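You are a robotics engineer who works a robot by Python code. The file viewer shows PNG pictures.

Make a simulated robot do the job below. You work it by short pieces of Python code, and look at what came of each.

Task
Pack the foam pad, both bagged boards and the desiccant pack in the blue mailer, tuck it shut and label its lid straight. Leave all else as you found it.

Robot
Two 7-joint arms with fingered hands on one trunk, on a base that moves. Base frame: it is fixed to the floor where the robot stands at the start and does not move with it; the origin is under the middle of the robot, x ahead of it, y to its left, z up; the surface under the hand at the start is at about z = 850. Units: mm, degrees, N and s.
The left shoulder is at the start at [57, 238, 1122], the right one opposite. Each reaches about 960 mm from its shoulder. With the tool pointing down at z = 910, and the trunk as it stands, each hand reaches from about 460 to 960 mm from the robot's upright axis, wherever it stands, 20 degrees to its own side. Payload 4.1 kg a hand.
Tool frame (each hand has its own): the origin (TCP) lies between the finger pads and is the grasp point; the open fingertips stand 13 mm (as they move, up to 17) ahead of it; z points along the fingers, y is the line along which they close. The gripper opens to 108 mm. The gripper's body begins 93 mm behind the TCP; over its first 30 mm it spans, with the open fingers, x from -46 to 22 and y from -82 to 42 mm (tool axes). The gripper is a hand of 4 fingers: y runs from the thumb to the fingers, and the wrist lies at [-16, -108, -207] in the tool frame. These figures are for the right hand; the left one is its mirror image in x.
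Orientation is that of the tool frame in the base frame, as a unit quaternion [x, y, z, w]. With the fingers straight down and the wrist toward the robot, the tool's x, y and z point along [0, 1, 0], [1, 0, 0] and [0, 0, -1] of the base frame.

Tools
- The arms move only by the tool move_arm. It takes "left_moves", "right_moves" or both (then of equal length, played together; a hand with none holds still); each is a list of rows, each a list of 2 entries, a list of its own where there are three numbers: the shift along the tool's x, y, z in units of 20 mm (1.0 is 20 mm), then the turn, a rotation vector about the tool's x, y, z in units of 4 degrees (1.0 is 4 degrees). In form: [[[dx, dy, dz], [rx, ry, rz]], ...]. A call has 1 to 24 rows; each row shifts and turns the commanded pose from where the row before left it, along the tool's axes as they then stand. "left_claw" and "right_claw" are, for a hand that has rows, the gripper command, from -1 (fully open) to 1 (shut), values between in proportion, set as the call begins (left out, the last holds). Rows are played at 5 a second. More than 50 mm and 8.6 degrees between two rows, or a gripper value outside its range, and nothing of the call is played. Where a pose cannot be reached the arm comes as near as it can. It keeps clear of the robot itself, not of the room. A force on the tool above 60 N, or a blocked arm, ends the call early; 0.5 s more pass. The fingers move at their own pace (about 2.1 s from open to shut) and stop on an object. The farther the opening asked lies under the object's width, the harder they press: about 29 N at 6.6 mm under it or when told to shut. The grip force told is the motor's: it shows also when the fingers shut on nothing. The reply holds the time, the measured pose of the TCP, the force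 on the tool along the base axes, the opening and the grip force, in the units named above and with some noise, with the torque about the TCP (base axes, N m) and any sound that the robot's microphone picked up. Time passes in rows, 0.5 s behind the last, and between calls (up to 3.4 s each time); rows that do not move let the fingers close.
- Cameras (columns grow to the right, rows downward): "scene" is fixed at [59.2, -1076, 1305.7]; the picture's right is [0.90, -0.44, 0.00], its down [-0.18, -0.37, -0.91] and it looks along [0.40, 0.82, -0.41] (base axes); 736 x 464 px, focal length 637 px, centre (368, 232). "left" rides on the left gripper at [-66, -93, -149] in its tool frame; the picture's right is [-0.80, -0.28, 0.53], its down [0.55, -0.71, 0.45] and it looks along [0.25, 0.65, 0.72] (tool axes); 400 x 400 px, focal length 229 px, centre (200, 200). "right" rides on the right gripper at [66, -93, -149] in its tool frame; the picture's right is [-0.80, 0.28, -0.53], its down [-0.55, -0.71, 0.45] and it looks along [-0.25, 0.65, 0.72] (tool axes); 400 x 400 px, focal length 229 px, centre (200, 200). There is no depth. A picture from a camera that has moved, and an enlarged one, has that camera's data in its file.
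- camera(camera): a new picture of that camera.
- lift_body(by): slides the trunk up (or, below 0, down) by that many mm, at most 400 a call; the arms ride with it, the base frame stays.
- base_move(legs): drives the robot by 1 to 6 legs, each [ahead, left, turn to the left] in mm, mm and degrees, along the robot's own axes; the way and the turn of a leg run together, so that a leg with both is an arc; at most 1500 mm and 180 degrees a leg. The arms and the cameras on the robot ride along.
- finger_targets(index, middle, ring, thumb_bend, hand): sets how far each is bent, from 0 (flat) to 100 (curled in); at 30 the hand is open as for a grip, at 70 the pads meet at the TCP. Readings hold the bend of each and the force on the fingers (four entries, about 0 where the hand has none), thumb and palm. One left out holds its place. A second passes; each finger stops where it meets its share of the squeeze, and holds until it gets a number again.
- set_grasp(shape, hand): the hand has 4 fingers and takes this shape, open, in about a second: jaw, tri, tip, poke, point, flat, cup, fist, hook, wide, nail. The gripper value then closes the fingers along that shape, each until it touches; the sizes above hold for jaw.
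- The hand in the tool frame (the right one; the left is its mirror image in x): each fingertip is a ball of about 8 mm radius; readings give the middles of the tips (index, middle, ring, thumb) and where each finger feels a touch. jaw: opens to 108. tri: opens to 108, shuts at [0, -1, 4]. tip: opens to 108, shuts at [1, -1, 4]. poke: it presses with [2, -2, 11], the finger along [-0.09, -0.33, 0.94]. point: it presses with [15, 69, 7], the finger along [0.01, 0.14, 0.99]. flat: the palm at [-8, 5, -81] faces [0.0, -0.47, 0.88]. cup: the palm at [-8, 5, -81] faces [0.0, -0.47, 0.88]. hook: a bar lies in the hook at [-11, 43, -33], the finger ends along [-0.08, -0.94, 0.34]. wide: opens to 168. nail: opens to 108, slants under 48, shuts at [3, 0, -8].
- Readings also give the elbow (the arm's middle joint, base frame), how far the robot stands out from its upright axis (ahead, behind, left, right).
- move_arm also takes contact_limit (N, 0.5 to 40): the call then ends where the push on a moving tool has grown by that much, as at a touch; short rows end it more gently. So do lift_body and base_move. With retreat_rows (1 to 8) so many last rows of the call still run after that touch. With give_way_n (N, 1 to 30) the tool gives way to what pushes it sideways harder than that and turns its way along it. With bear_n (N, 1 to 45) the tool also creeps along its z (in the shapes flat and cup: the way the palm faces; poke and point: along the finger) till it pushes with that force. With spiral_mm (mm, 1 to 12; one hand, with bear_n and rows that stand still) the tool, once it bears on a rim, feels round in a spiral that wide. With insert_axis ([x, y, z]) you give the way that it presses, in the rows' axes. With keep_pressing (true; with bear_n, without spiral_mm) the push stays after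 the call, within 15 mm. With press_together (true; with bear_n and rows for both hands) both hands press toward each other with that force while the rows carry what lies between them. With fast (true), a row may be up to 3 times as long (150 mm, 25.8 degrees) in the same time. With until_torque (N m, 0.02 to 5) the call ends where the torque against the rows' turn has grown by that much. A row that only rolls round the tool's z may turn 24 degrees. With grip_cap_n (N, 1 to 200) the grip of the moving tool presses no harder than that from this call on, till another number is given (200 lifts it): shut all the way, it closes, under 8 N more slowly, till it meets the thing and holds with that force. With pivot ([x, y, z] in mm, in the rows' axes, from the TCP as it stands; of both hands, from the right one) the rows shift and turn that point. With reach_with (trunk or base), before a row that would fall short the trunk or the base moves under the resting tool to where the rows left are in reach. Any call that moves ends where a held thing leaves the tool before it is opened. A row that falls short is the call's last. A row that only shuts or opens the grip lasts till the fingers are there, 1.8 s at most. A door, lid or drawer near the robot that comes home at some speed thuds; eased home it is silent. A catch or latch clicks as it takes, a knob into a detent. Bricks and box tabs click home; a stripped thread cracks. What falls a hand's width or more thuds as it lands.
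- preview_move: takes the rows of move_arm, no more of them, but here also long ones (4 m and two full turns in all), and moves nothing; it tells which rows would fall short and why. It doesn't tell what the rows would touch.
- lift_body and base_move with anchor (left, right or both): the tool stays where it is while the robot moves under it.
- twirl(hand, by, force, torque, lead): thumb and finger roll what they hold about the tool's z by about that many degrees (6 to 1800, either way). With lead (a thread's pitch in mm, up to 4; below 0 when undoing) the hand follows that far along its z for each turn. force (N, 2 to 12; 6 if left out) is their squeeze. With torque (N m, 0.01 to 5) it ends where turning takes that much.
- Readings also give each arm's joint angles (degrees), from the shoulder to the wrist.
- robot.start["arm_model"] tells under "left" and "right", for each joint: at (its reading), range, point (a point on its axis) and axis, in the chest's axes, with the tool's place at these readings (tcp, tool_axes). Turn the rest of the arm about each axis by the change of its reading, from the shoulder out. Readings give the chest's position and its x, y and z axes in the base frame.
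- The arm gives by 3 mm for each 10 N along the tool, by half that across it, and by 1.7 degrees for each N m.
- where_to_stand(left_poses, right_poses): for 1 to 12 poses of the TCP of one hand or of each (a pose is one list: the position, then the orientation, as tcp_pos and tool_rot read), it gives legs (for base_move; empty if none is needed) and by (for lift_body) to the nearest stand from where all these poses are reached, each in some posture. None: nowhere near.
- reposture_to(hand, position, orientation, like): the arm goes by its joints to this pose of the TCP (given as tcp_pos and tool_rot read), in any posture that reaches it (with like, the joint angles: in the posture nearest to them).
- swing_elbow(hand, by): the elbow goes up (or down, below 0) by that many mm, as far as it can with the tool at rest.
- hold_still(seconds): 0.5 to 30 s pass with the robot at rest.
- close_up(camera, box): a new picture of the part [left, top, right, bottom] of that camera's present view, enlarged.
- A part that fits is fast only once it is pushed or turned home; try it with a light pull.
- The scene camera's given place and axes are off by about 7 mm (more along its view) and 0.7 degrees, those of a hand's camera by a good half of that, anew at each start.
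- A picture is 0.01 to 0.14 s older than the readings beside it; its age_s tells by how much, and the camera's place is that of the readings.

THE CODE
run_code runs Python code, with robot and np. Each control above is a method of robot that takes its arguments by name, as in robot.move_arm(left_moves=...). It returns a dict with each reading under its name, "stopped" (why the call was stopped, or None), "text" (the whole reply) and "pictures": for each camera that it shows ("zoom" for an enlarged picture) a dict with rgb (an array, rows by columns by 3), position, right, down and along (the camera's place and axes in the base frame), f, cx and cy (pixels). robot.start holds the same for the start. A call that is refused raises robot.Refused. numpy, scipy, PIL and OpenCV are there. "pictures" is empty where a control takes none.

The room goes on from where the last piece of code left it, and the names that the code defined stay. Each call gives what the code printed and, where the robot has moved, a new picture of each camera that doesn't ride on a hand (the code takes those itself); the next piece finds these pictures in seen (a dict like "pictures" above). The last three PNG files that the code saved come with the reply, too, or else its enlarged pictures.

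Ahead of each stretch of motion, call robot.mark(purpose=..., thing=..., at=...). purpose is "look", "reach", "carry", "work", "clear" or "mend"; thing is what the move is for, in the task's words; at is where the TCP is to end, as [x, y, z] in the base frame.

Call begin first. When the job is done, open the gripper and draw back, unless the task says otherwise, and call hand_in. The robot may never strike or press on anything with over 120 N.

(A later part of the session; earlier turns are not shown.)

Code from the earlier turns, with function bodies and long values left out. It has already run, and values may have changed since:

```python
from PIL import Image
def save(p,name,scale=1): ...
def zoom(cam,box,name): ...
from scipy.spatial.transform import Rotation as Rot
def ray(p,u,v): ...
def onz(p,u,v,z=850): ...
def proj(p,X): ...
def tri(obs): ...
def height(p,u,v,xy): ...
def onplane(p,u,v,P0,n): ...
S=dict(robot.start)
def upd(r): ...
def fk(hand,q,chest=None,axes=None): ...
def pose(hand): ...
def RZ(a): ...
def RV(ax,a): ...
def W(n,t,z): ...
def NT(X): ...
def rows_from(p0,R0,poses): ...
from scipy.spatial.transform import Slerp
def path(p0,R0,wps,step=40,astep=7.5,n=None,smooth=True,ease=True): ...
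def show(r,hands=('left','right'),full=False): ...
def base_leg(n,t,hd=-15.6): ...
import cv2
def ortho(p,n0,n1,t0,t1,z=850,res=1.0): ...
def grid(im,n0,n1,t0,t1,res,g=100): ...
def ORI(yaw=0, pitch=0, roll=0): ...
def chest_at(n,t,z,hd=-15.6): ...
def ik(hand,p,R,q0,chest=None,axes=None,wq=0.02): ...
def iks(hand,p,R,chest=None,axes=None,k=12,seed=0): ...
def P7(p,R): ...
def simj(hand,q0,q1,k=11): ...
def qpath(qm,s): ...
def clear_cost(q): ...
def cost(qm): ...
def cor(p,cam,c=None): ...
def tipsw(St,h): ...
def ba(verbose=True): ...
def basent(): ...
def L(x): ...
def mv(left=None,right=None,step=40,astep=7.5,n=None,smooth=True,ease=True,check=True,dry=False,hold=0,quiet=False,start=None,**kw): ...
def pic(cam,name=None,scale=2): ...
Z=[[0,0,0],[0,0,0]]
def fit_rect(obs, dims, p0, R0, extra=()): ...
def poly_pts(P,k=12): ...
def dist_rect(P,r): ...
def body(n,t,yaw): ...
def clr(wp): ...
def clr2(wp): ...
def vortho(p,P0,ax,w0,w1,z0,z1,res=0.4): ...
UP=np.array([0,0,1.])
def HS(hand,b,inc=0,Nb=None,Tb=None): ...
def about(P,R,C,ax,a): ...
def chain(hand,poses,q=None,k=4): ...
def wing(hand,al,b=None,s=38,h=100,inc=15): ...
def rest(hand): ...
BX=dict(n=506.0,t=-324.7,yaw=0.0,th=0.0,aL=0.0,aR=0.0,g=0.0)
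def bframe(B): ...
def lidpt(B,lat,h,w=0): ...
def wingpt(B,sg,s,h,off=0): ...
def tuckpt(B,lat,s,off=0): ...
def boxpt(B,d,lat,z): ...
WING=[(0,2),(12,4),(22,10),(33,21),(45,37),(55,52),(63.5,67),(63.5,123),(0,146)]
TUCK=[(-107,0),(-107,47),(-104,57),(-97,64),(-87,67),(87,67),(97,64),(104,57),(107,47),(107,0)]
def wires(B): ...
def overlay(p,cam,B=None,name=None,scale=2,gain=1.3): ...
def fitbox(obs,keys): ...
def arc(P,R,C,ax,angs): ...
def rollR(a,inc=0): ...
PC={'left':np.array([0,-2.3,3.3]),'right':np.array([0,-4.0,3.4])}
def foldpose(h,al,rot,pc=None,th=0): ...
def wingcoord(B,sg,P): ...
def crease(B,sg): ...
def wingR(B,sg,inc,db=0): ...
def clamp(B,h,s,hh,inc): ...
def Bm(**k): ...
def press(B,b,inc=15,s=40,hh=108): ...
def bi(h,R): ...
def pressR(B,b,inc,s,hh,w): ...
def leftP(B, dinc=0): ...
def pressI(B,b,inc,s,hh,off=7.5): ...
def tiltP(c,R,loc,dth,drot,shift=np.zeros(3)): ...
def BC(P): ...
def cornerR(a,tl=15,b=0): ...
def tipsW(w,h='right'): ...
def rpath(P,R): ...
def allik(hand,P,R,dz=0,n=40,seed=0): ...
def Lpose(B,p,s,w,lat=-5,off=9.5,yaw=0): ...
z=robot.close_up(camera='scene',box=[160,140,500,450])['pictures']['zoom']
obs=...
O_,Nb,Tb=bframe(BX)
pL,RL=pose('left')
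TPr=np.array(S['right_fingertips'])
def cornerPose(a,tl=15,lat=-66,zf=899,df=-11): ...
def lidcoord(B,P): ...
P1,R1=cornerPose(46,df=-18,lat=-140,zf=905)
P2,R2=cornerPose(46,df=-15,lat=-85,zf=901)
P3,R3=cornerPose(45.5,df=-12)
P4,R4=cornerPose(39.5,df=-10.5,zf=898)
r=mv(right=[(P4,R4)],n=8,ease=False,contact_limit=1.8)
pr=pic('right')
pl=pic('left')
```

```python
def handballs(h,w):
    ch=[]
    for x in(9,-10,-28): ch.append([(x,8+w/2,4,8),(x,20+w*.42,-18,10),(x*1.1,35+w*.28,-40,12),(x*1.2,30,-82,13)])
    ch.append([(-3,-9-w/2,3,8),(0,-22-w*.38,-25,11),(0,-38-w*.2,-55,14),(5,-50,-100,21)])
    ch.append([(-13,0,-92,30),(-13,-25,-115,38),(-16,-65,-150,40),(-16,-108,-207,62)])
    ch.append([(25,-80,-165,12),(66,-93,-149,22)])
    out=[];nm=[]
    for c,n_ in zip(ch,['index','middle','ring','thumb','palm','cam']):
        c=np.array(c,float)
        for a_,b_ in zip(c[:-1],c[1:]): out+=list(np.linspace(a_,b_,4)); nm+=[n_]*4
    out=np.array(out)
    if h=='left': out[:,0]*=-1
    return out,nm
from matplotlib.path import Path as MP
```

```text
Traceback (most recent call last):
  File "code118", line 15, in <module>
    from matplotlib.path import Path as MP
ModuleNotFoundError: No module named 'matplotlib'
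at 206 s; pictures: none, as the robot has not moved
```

```python
def inpoly(poly,pts): c=np.array(poly,np.float32); return [p_ for p_ in pts if cv2.pointPolygonTest(c,(float(p_[0]),float(p_[1])),False)>=0]
def cloud(B):
    P=[];nm=[]
    g=lambda a,b,st=5: np.linspace(a,b,int(abs(b-a)/st)+1)
    for l in g(-112.5,112.5):
        for h in g(0,152): P.append(lidpt(B,l,h)); nm.append('lid')
    for l,s in inpoly(TUCK,[(l,s) for l in g(-107,107) for s in g(0,67)]): P.append(tuckpt(B,l,s)); nm.append('tuck')
    for sg in(1,-1):
        for s,h in inpoly(WING,[(s,h) for s in g(0,63.5) for h in g(2,146)])+WING: P.append(wingpt(B,sg,s,h)); nm.append('wing')
    for z_ in g(851,924,8):
        for d in g(0,158):
            for l in(-122.5,-117,117,122.5): P.append(boxpt(B,d,l,z_)); nm.append('side')
        for l in g(-122,122):
            for d in(0,158): P.append(boxpt(B,d,l,z_)); nm.append('wall')
    return np.array(P),nm
from scipy.spatial import cKDTree
def clear(h,w,poses,C):
    tr=cKDTree(C[0]); hb,nm=handballs(h,w)
    for i,(P,R) in enumerate(poses):
        X=P+R.apply(hb[:,:3]); d,j=tr.query(X); d=d-hb[:,3]-1.5; k=d.argmin()
        print(i,BC(P),'clr %.0f'%d[k],nm[k],'z%.0f'%hb[k,2],C[1][j[k]],'table %.0f'%(X[:,2]-hb[:,3]-851).min())
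BX['aL']=89.
C=cloud(BX)
pL,RL=pose('left')
P0,R0=Lpose(Bm(th=49,g=44),28,44,48,off=22)
sl=Slerp([0,1],Rot.concatenate([RL,R0]))
Lp=[(pL-Nb*58+UP*4+Tb*6,RL),(pL-Nb*68+UP*14+Tb*55,sl(0.08)),(boxpt(BX,150,168,1050),sl(0.42)),(boxpt(BX,135,90,1082),sl(0.78)),(P0,R0)]
pp=path(pL,RL,Lp,step=36,astep=7.5); clear('left',48,pp,C)
print(robot.preview_move(left_moves=[Z]*3+rows_from(pL,RL,pp))['text'])
```

```text
0 [125.9 110.8 966.2] clr 17 ring z4 side table 74
1 [155.  118.8 969.1] clr 22 thumb z3 wing table 77
2 [163.3 154.8 974.7] clr 19 thumb z3 wing table 82
3 [164.8 169.8 983.7] clr 32 thumb z3 wing table 93
4 [161.2 170.2 997.8] clr 35 thumb z-25 tuck table 110
5 [ 156.9  170.3 1015.1] clr 28 thumb z-25 tuck table 131
6 [ 152.9  169.9 1032.3] clr 25 thumb z-6 tuck table 154
7 [ 150.4  168.7 1046.3] clr 27 thumb z-6 tuck table 168
8 [ 149.3  165.1 1055.7] clr 28 thumb z3 tuck table 176
9 [ 147.2  154.8 1064.6] clr 24 thumb z3 tuck table 184
10 [ 144.   139.  1072.4] clr 20 thumb z3 tuck table 191
11 [ 140.3  119.8 1078.4] clr 21 thumb z3 tuck table 197
12 [ 136.5   98.8 1081.7] clr 25 thumb z3 tuck table 201
13 [ 133.5   76.  1081.4] clr 25 thumb z3 tuck table 201
14 [ 133.1   46.2 1077.7] clr 22 thumb z3 tuck table 198
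15 [ 134.1   11.1 1070.9] clr 17 thumb z3 tuck table 193
16 [ 134.7   -7.6 1066.6] clr 14 thumb z3 tuck table 189
every row is in reach
left fingertips at the last pose, as now bent (base frame): [[253.0, -423.0, 1065.0], [258.0, -406.0, 1065.0], [261.0, -387.0, 1069.0], [243.0, -412.0, 1059.0]]
at 206 s; pictures: scene
```

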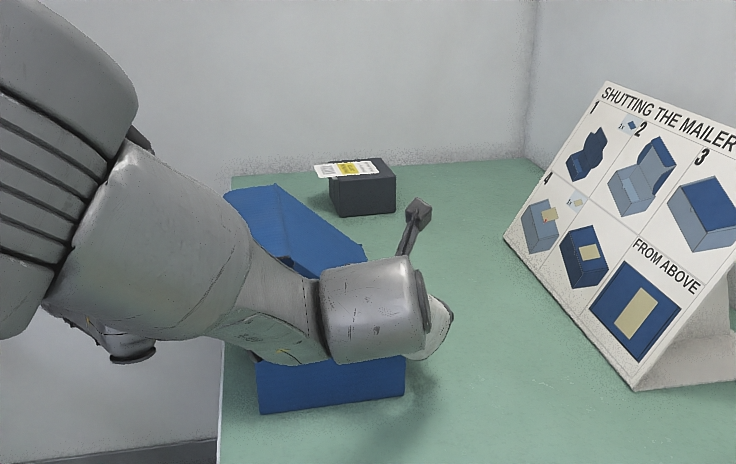

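```python
robot.mark(purpose='reach',thing='tuck flap of the blue mailer',at=[float(v) for v in P0])
r=upd(robot.move_arm(left_moves=[Z]+rows_from(pL,RL,pp),left_claw=0.11)); show(r)
print(S['left_fingertips'],BC(tipsw(S,'left')),lidcoord(BX,tipsw(S,'right')[3]))
pr=pic('right'); pl=pic('left'); ps=pic('scene')
Image.fromarray(np.hstack([overlay(pl,'l',gain=1.3),overlay(pr,'r',gain=1.3)])).save('hands_now.png')
```

```text
t 211.9 stopped: None
  > left joints allow a turn about the tool's z of: [330.0, -20.0]
left NT [ 351.8 -330.8 1066.4] F(nt) [-0.3  0.6 -0.3] w 48.4 gf 0.0 ff [0.1, 0.0, 0.0, 0.0, 0.0, 0.0] q [28.6, -0.3, -59.2, 128.7, -38.8, -110.0, 47.7] elb [ 128.1 -111.7  937.8]
right NT [ 485.2 -380.8  950.7] F(nt) [ 0.8 -0.6  1.6] w 80.3 gf 0.0 ff [0.0, 0.0, 0.1, 0.0, 2.0, 0.1] q [72.3, 58.5, -106.7, 105.8, 59.0, 5.6, 133.9] elb [ 243.1 -791.4 1253.2]
[[-9.4, 31.3, 3.9], [9.5, 31.3, 3.7], [28.2, 32.0, -0.1], [3.6, -31.7, 2.5]] [[ 106.1  -16.1 1077.7]
 [ 106.1    2.8 1077.9]
 [ 107.2   21.5 1081.6]
 [ 162.3   -2.7 1049.3]] [-57.3  66.2 -10.6]
at 212 s; pictures: scene, hands_now.png
```

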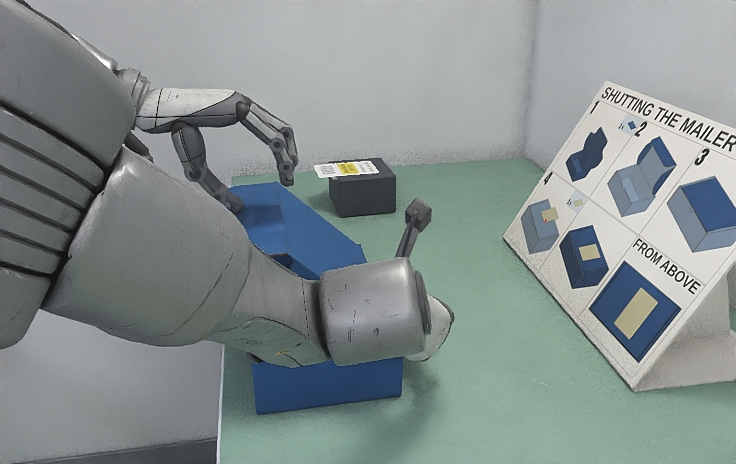

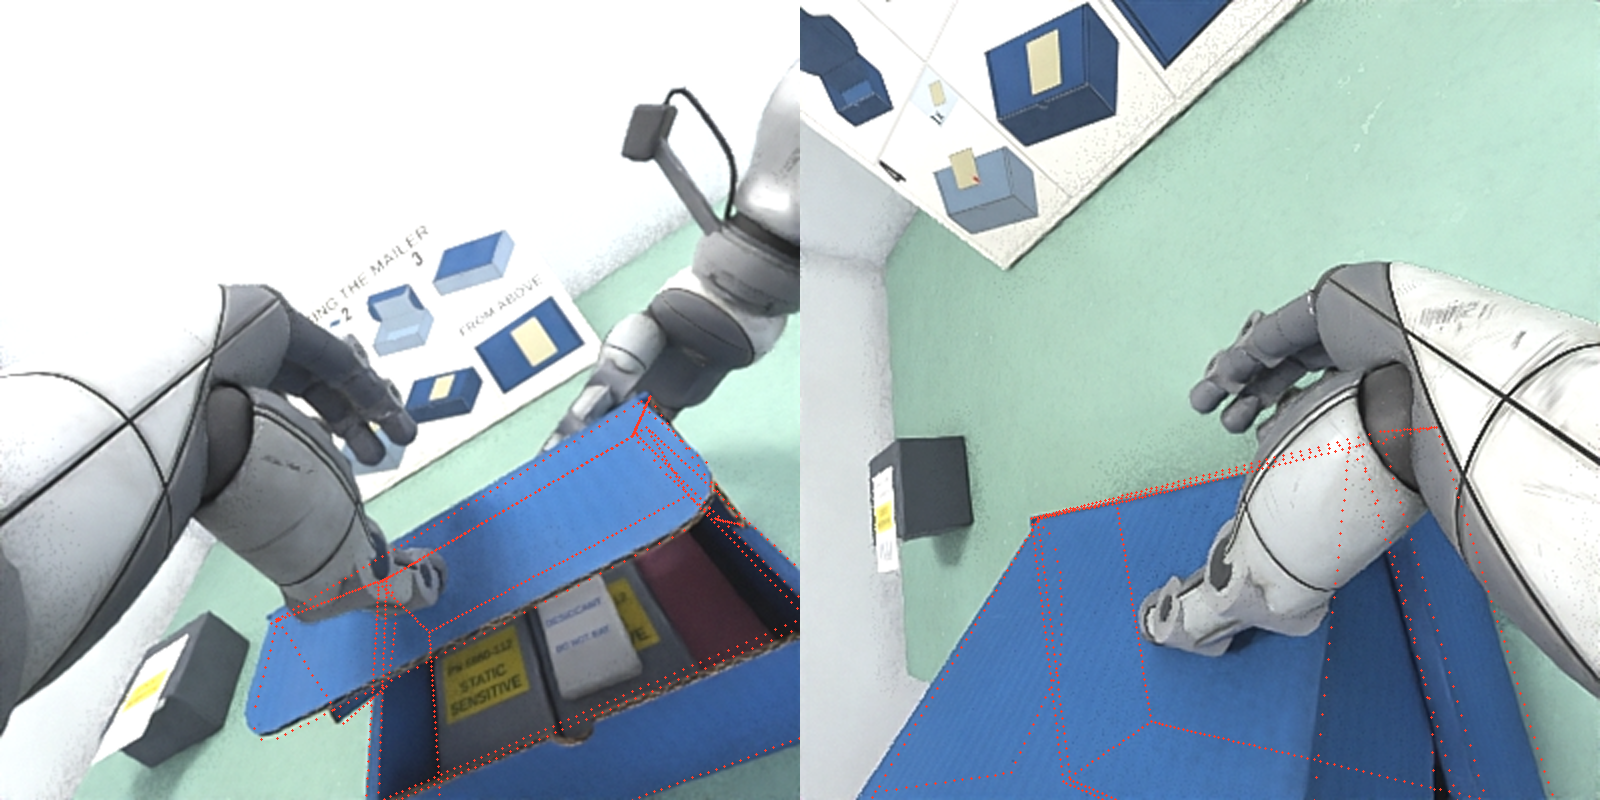

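```python
zl=robot.close_up(camera='left',box=[120,280,240,400])['pictures']['zoom']
a=overlay(zl,'l',gain=1.5); b=cv2.resize(np.clip(zl['rgb']*1.6,0,255).astype(np.uint8),None,fx=2,fy=2,interpolation=cv2.INTER_CUBIC)
Image.fromarray(np.hstack([a,b])).save('hands_now.png')
z=robot.close_up(camera='scene',box=[190,150,420,300])['pictures']['zoom']; overlay(z,'s',name='sz_now.png');
```

```text
at 212 s; pictures: hands_now.png, sz_now.png
```

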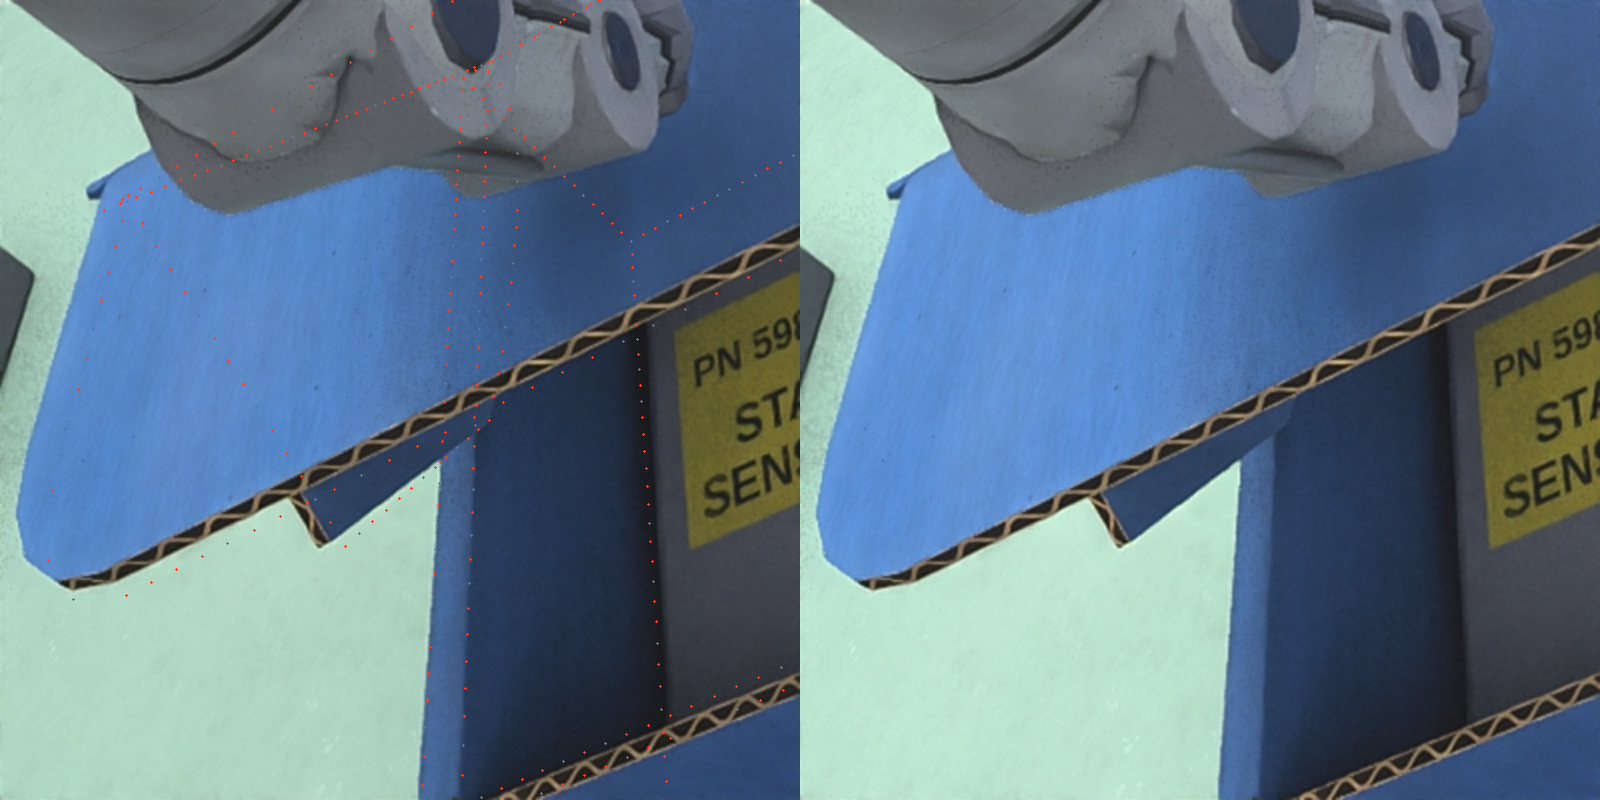

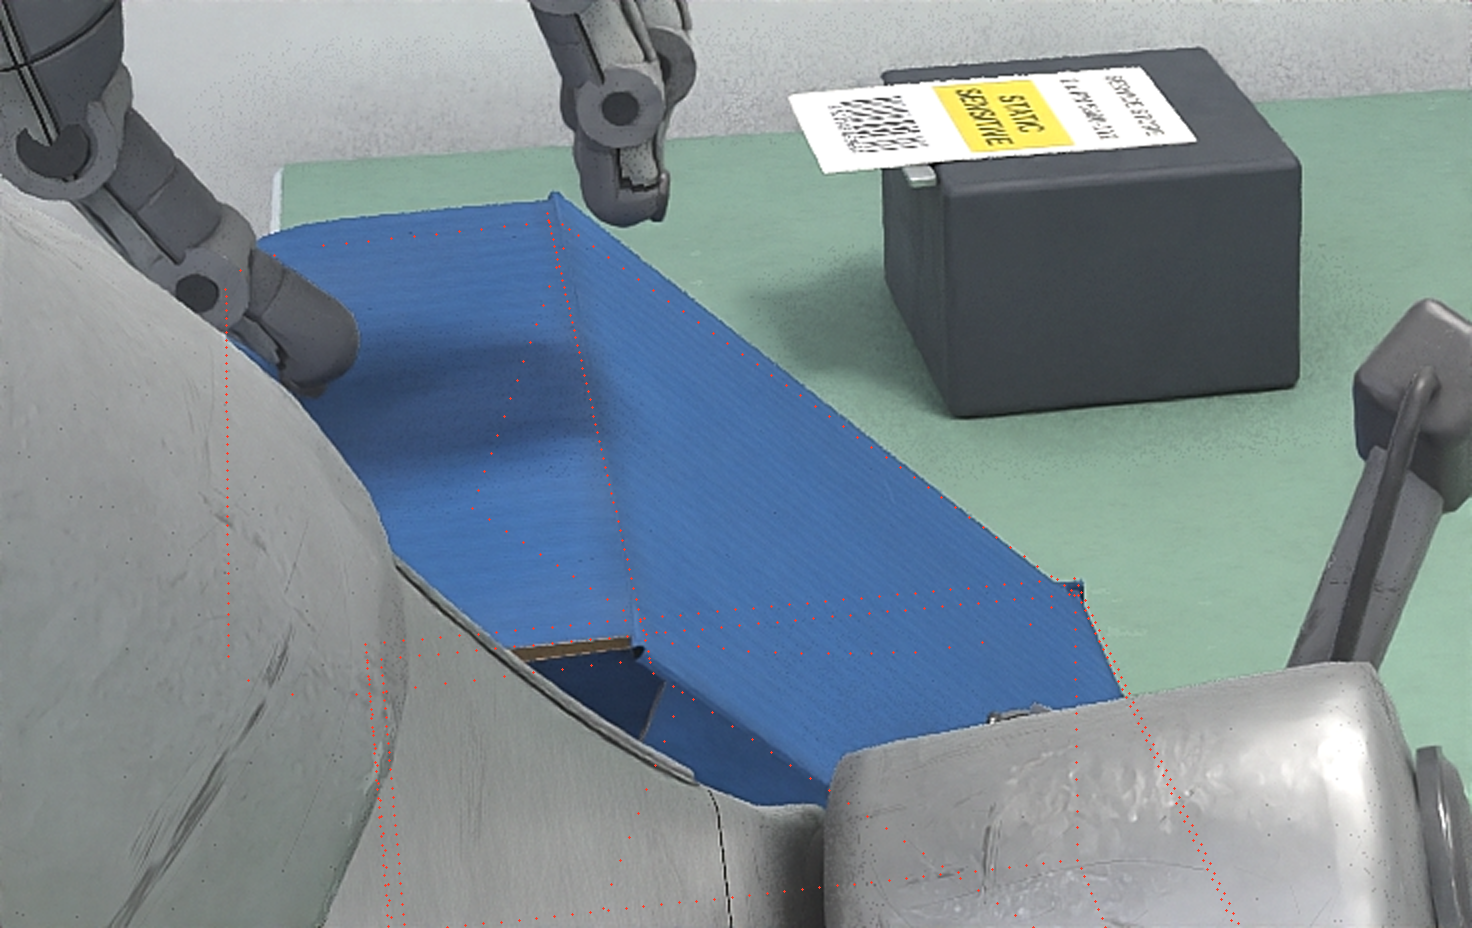

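```python
z2=robot.close_up(camera='scene',box=[230,330,430,430])['pictures']['zoom']; overlay(z2,'s',name='sz2.png')
zl2=robot.close_up(camera='left',box=[230,230,400,400])['pictures']['zoom']; overlay(zl2,'l',name='zl2.png',gain=1.5)
obs=[(pl,'l',650/2,397/2,lambda B:lidpt(B,-112.5,152,-1)),
     (zl,'l',92/2,188/2,lambda B:lidpt(B,112.5,152,-1)),
     (zl,'l',325/2,545/2,lambda B:wingpt(B,1,63.5,123)),
     (pr,'r',231/2,518/2,lambda B:boxpt(B,-1.5,124,925)),
     (z,'s',555/2,195/2,lambda B:lidpt(B,112.5,152,-1)),
     (z,'s',640/2,652/2,lambda B:lidpt(B,-112.5,152,-1)),
     (z,'s',1083/2,581/2,lambda B:boxpt(B,-1.5,124,925)),
     (ps,'s',257,414,lambda B:boxpt(B,159.5,-124,851)),
     (ps,'s',401,396,lambda B:boxpt(B,-1.5,-124,851)),
     (zl,'l',70/2,586/2,lambda B:tuckpt(B,90,66.5)),]
fitbox(obs,['n','t','yaw','th','g'])
O_,Nb,Tb=bframe(BX)
print(BC(tipsw(S,'right')),lidcoord(BX,tipsw(S,'right')[3]))
overlay(z2,'s',name='sz2.png'); overlay(zl2,'l',name='zl2.png',gain=1.5);
```

```text
{'n': 485.4, 't': -321.8, 'yaw': 0.3, 'th': 47.6, 'aL': 89.0, 'aR': 89.0, 'g': 41.9} [-1.4 -0.6  0.   1.4  1.1 -0.9  0.5 -0.1  0.3  1.3  0.2  1.  -1.4 -0.5
 -2.1 -0.9 -0.8 -1.7  0.4 -0.6]
[[-39.8 -51.5 925. ]
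 [-28.7 -57.5 911. ]
 [-16.8 -65.8 899. ]
 [ 39.7 -57.5 977.9]] [-57.5  64.4 -11.6]
at 212 s; pictures: sz2.png, zl2.png
```

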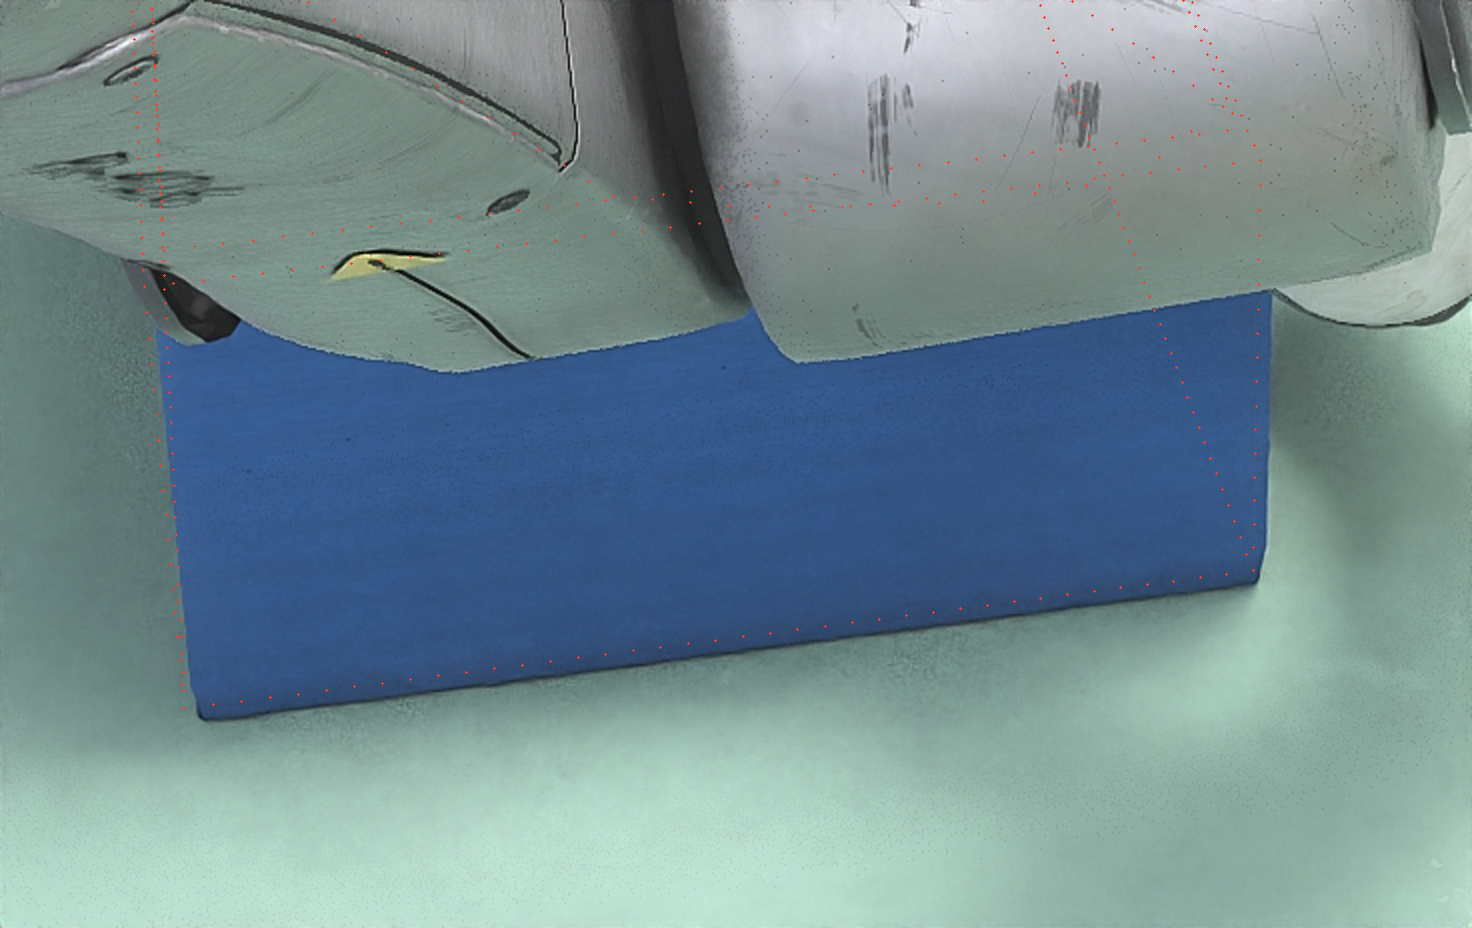

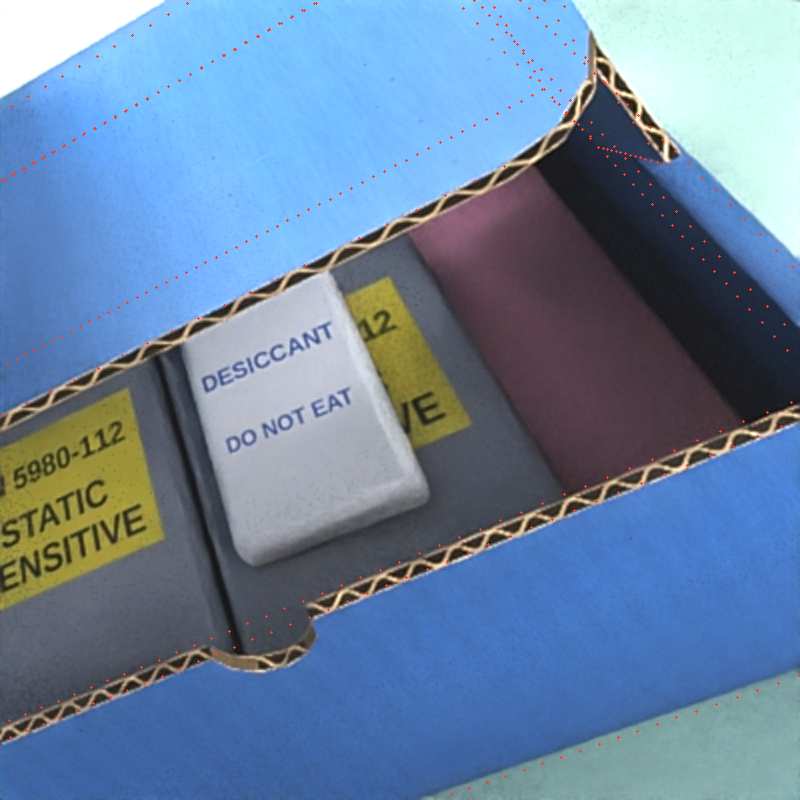

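```python
TPl=np.array(S['left_fingertips'])
def Lpose(B,p,s,lat=-5,off=9.5):
    R=RZ(B['yaw'])*ORI(0,p); return tuckpt(B,lat,s,off)-R.apply(TPl[3]),R
from scipy.optimize import brentq
def pland(B,s,off=9.5): return brentq(lambda p:lidcoord(B,Lpose(B,p,s,off=off)[0]+Lpose(B,p,s)[1].apply(TPl[0]))[2]+9.5,-10,70,xtol=0.05)
Be=Bm(th=52,g=105,n=BX['n']+2); pe=pland(Be,45); print(pe)
Lq=[Lpose(Bm(th=47.6,g=42),28,46),Lpose(Bm(th=49,g=58),26.5,46),Lpose(Bm(th=50,g=75),25,46),Lpose(Bm(th=51,g=91,n=BX['n']+1),24,45.5),Lpose(Be,pe,45)]
for x,B in zip(Lq,[Bm(th=47.6),Bm(th=49),Bm(th=50),Bm(th=51),Be]): print(BC(x[0]),lidcoord(B,x[0]+x[1].apply(TPl[0])))
robot.mark(purpose='work',thing='tuck flap of the blue mailer',at=[float(v) for v in Lq[-1][0]])
r=mv(left=Lq,step=8,astep=4); show(r,hands=('right',))
print(S['left_touch'],S['right_touch'])
BX.update(Be); O_,Nb,Tb=bframe(BX)
pr=pic('right'); pl=pic('left'); ps=pic('scene')
Image.fromarray(np.hstack([overlay(pl,'l',gain=1.3),overlay(pr,'r',gain=1.3)])).save('hands_now.png')
z=robot.close_up(camera='scene',box=[180,150,500,430])['pictures']['zoom']; overlay(z,'s',name='sz_now.png');
```

```text
24.849539700805526
[ 131.4   -8.6 1055.4] [-18.  170.1 -35.2]
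[ 134.2   -8.6 1037.7] [-18.  159.  -23.7]
[ 131.9   -8.6 1020.8] [-18.  145.2 -14.5]
[ 124.7   -8.6 1006.8] [-18.  130.1 -10.5]
[116.4  -8.6 997.5] [-18.  119.5  -9.5]
t 214.7 stopped: None
  > left joints allow a turn about the tool's z of: [340.0, -20.0]
left NT [ 368.1 -330.6  997.1] F(nt) [-3.   0.2  1. ] w 50.3 gf 0.0 ff [0.0, 0.0, 0.0, 0.0, 4.3, 0.1] q [23.2, 4.0, -59.1, 123.2, -34.9, -101.0, 53.9] elb [100.5 -77.7 921. ]
t 214.7 stopped: None
  > left joints allow a turn about the tool's z of: [340.0, -20.0]
right NT [ 485.2 -380.8  950.6] F(nt) [2.4 0.  0.4] w 81.5 gf 0.1 ff [0.0, 0.1, 1.9, 0.0, 0.1, 0.0] q [72.1, 58.5, -106.4, 105.7, 58.9, 5.5, 133.7] elb [ 241.  -791.7 1250.2]
[None, None, None, [3.8, -31.0, 9.3]] [None, None, [-30.7, 45.1, 1.1], None]
at 215 s; pictures: scene, hands_now.png, sz_now.png
```

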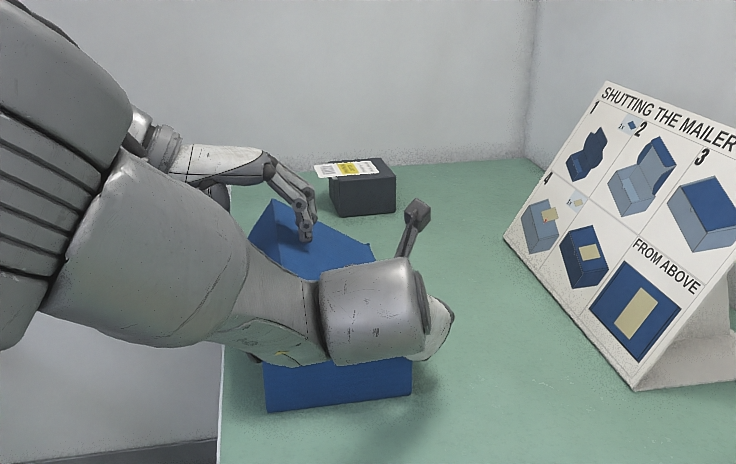

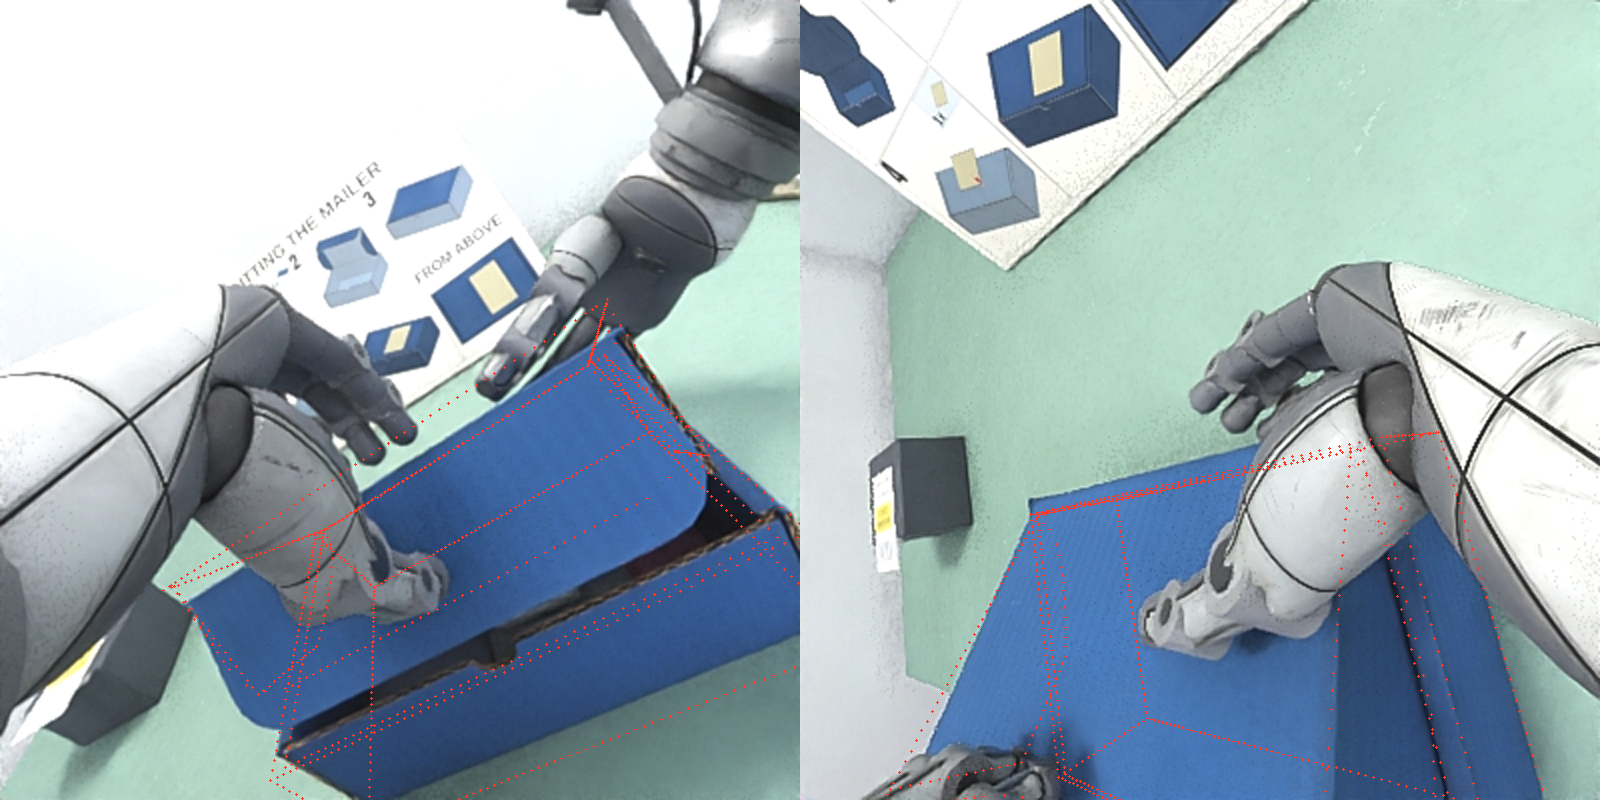

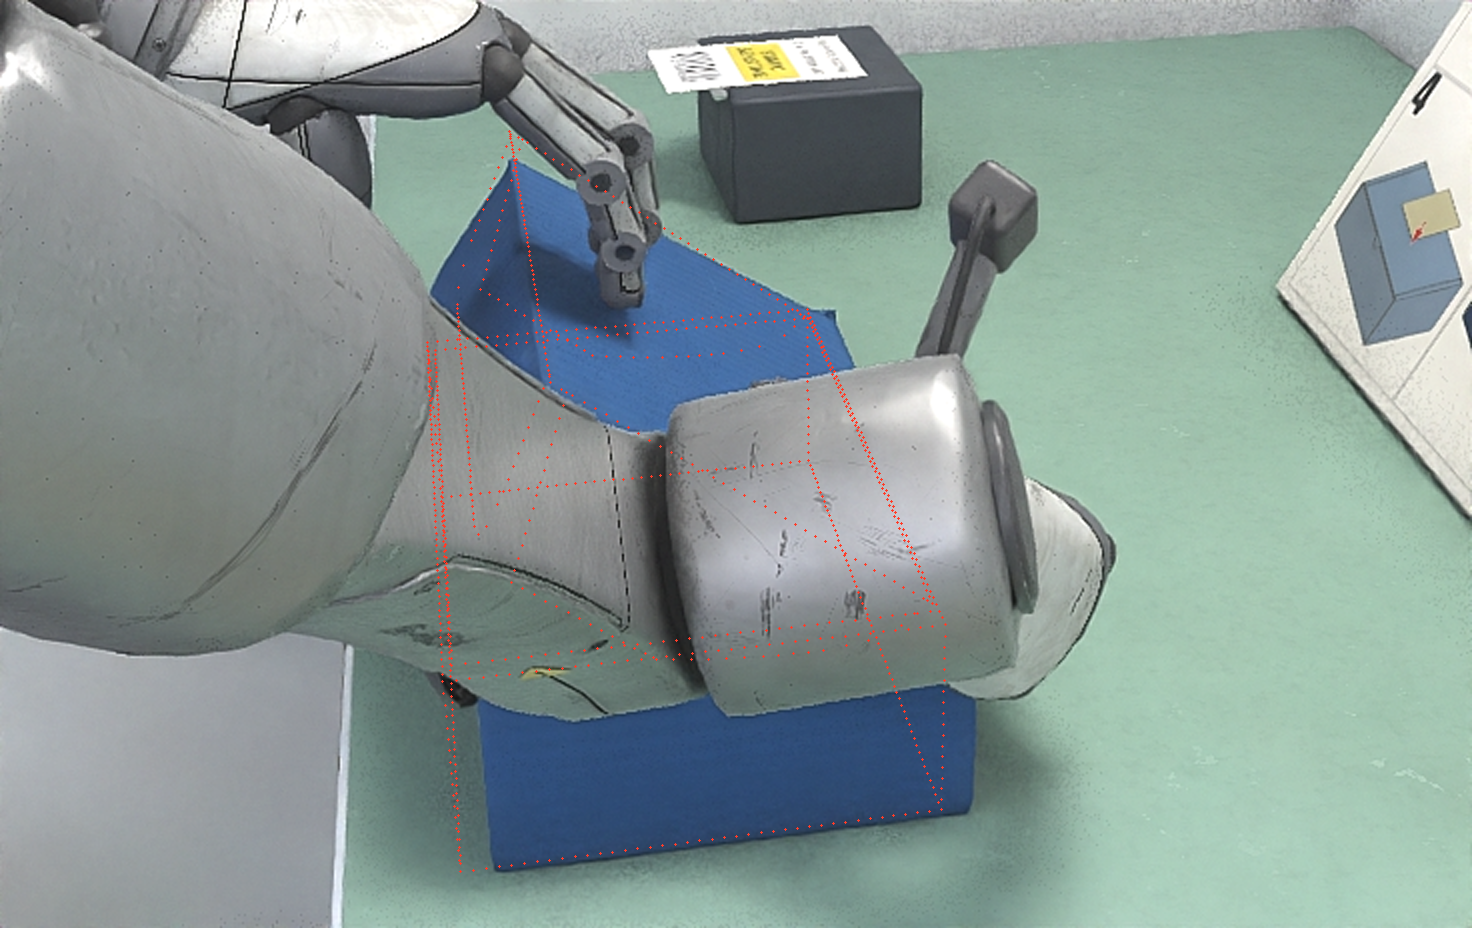

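```python
obs=[(pl,'l',618/2,332/2,lambda B:lidpt(B,-112.5,152,-1)),
     (pl,'l',186/2,605/2,lambda B:lidpt(B,112.5,152,-1)),
     (pl,'l',279/2,752/2,lambda B:boxpt(B,158.5,124,925)),
     (pl,'l',783/2,511/2,lambda B:boxpt(B,158.5,-124,925)),
     (pr,'r',230/2,499/2,lambda B:boxpt(B,-1.5,124,925)),
     (z,'s',512/2,160/2,lambda B:lidpt(B,112.5,152,-1)),
     (z,'s',834/2,311/2,lambda B:boxpt(B,-1.5,124,925)),
     (z,'s',495/2,871/2,lambda B:boxpt(B,159.5,-124,851)),
     (z,'s',970/2,812/2,lambda B:boxpt(B,-1.5,-124,851)),
     (pl,'l',278/2,728/2,lambda B:tuckpt(B,88,67,1)),
     (pl,'l',684/2,533/2,lambda B:tuckpt(B,-88,67,1)),]
fitbox(obs,['n','t','yaw','th','g'])
O_,Nb,Tb=bframe(BX)
print(BC(tipsw(S,'right')),S['right_fingertips'],S['right_bend'])
def tuckcoord(B,P):
    o=tuckpt(B,0,0); return np.array([(P-o)@(tuckpt(B,1,0)-o),(P-o)@(tuckpt(B,0,1)-o),(P-o)@(tuckpt(B,0,0,1)-o)]).round(1)
tl=tipsw(S,'left'); print(S['left_fingertips'],lidcoord(BX,tl[0]),tuckcoord(BX,tl[3]),'tip',BC(tuckpt(BX,0,67)))
Image.fromarray(np.hstack([overlay(pl,'l',gain=1.5),overlay(pr,'r',gain=1.3)])).save('hands_now.png')
overlay(z,'s',name='sz_now.png');
```

```text
{'n': 497.9, 't': -322.4, 'yaw': 0.1, 'th': 58.1, 'aL': 89.0, 'aR': 89.0, 'g': 81.3} [ 1.3 -2.5  0.3 -2.3 -1.7  0.   0.7 -0.8 -0.1 -0.1  2.1  0.2 -0.8 -1.2
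 -1.  -1.   0.3 -1.7  0.9  2.  -1.3  0.7]
[[-27.7 -50.8 925.2]
 [-16.7 -56.8 911.1]
 [ -7.8 -65.7 898.4]
 [ 52.6 -58.2 977.7]] [[8.8, 47.4, 4.4], [-10.0, 48.2, 3.5], [-27.3, 49.6, -0.8], [-5.0, -47.8, 2.5]] [40.0, 40.0, 40.0, 40.0]
[[-9.4, 31.3, 3.9], [9.5, 31.3, 3.7], [28.2, 32.0, -0.1], [3.6, -34.7, 3.4]] [-17.1 127.2 -15.6] [-4.7 40.5  6.2] tip [172.6  -0.  955.5]
at 215 s; pictures: hands_now.png, sz_now.png
```

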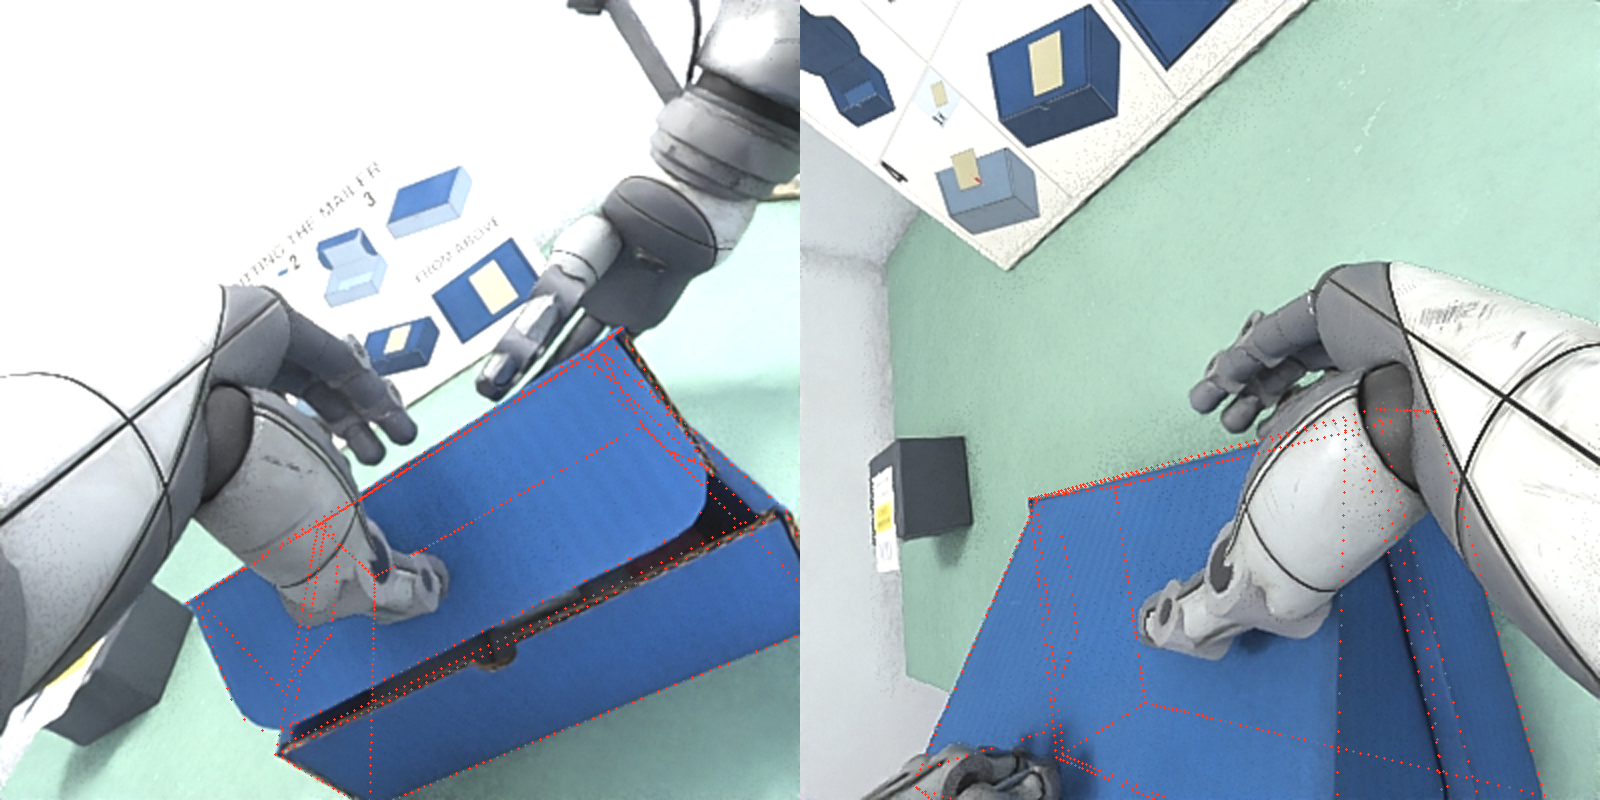

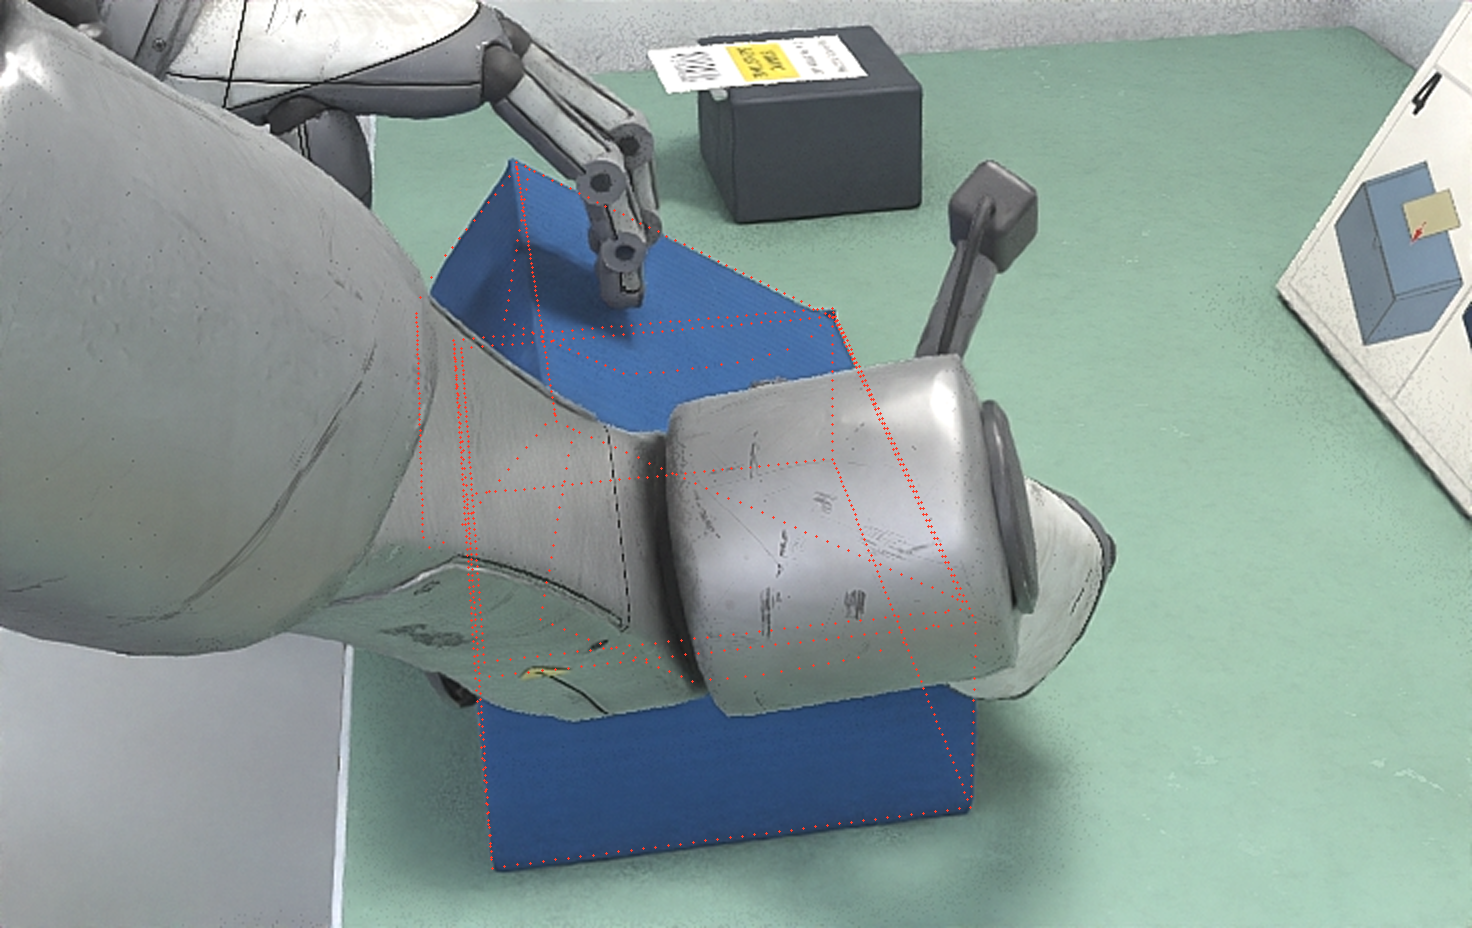

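```python
TPl=np.array(S['left_fingertips'])
Be=Bm(th=58.5,g=108,n=BX['n']+1); pe=pland(Be,42,off=6.2); print(pe)
Lq=[Lpose(Bm(th=58.2,g=90),25,41,off=6.2),Lpose(Bm(th=58.3,g=99,n=BX['n']+.5),(25+pe)/2,41.5,off=6.2),Lpose(Be,pe,42,off=6.2)]
for x in Lq: print(BC(x[0]),lidcoord(BX,x[0]+x[1].apply(TPl[0])))
robot.mark(purpose='work',thing='tuck flap of the blue mailer',at=[float(v) for v in Lq[-1][0]])
r=mv(left=Lq,step=6,astep=3); show(r,hands=('right',))
print(S['left_touch'],S['right_touch'])
BX.update(Be); O_,Nb,Tb=bframe(BX)
pr=pic('right'); pl=pic('left'); ps=pic('scene')
Image.fromarray(np.hstack([overlay(pl,'l',gain=1.5),overlay(pr,'r',gain=1.3)])).save('hands_now.png')
z=robot.close_up(camera='scene',box=[180,150,500,430])['pictures']['zoom']; overlay(z,'s',name='sz_now.png');
```

```text
20.05263411422791
[126.   -8.6 992.3] [-18.  121.7 -13.7]
[119.8  -8.6 986.4] [-18.  112.3 -11.1]
[113.   -8.6 981.1] [-18.  102.7  -9.3]
t 216.2 stopped: None
  > left joints allow a turn about the tool's z of: [330.0, -20.0]
left NT [ 385.6 -330.2  983. ] F(nt) [-4.9 -0.   3. ] w 48.7 gf 0.1 ff [0.1, 0.0, 0.1, 0.0, 5.0, 0.0] q [24.0, 3.7, -55.8, 120.5, -29.7, -100.3, 52.6] elb [106.2 -82.7 921.1]
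t 216.2 stopped: None
  > left joints allow a turn about the tool's z of: [330.0, -20.0]
right NT [ 484.9 -381.   950.3] F(nt) [ 4.1 -1.7  0. ] w 81.5 gf 0.1 ff [0.0, 0.1, 3.9, 0.0, 0.0, 0.0] q [71.9, 58.5, -106.2, 105.6, 58.8, 5.4, 133.5] elb [ 241.  -791.7 1250.2]
[None, None, None, [2.6, -26.8, 5.1]] [None, None, [-31.3, 45.1, 0.8], None]
at 216 s; pictures: scene, hands_now.png, sz_now.png
```

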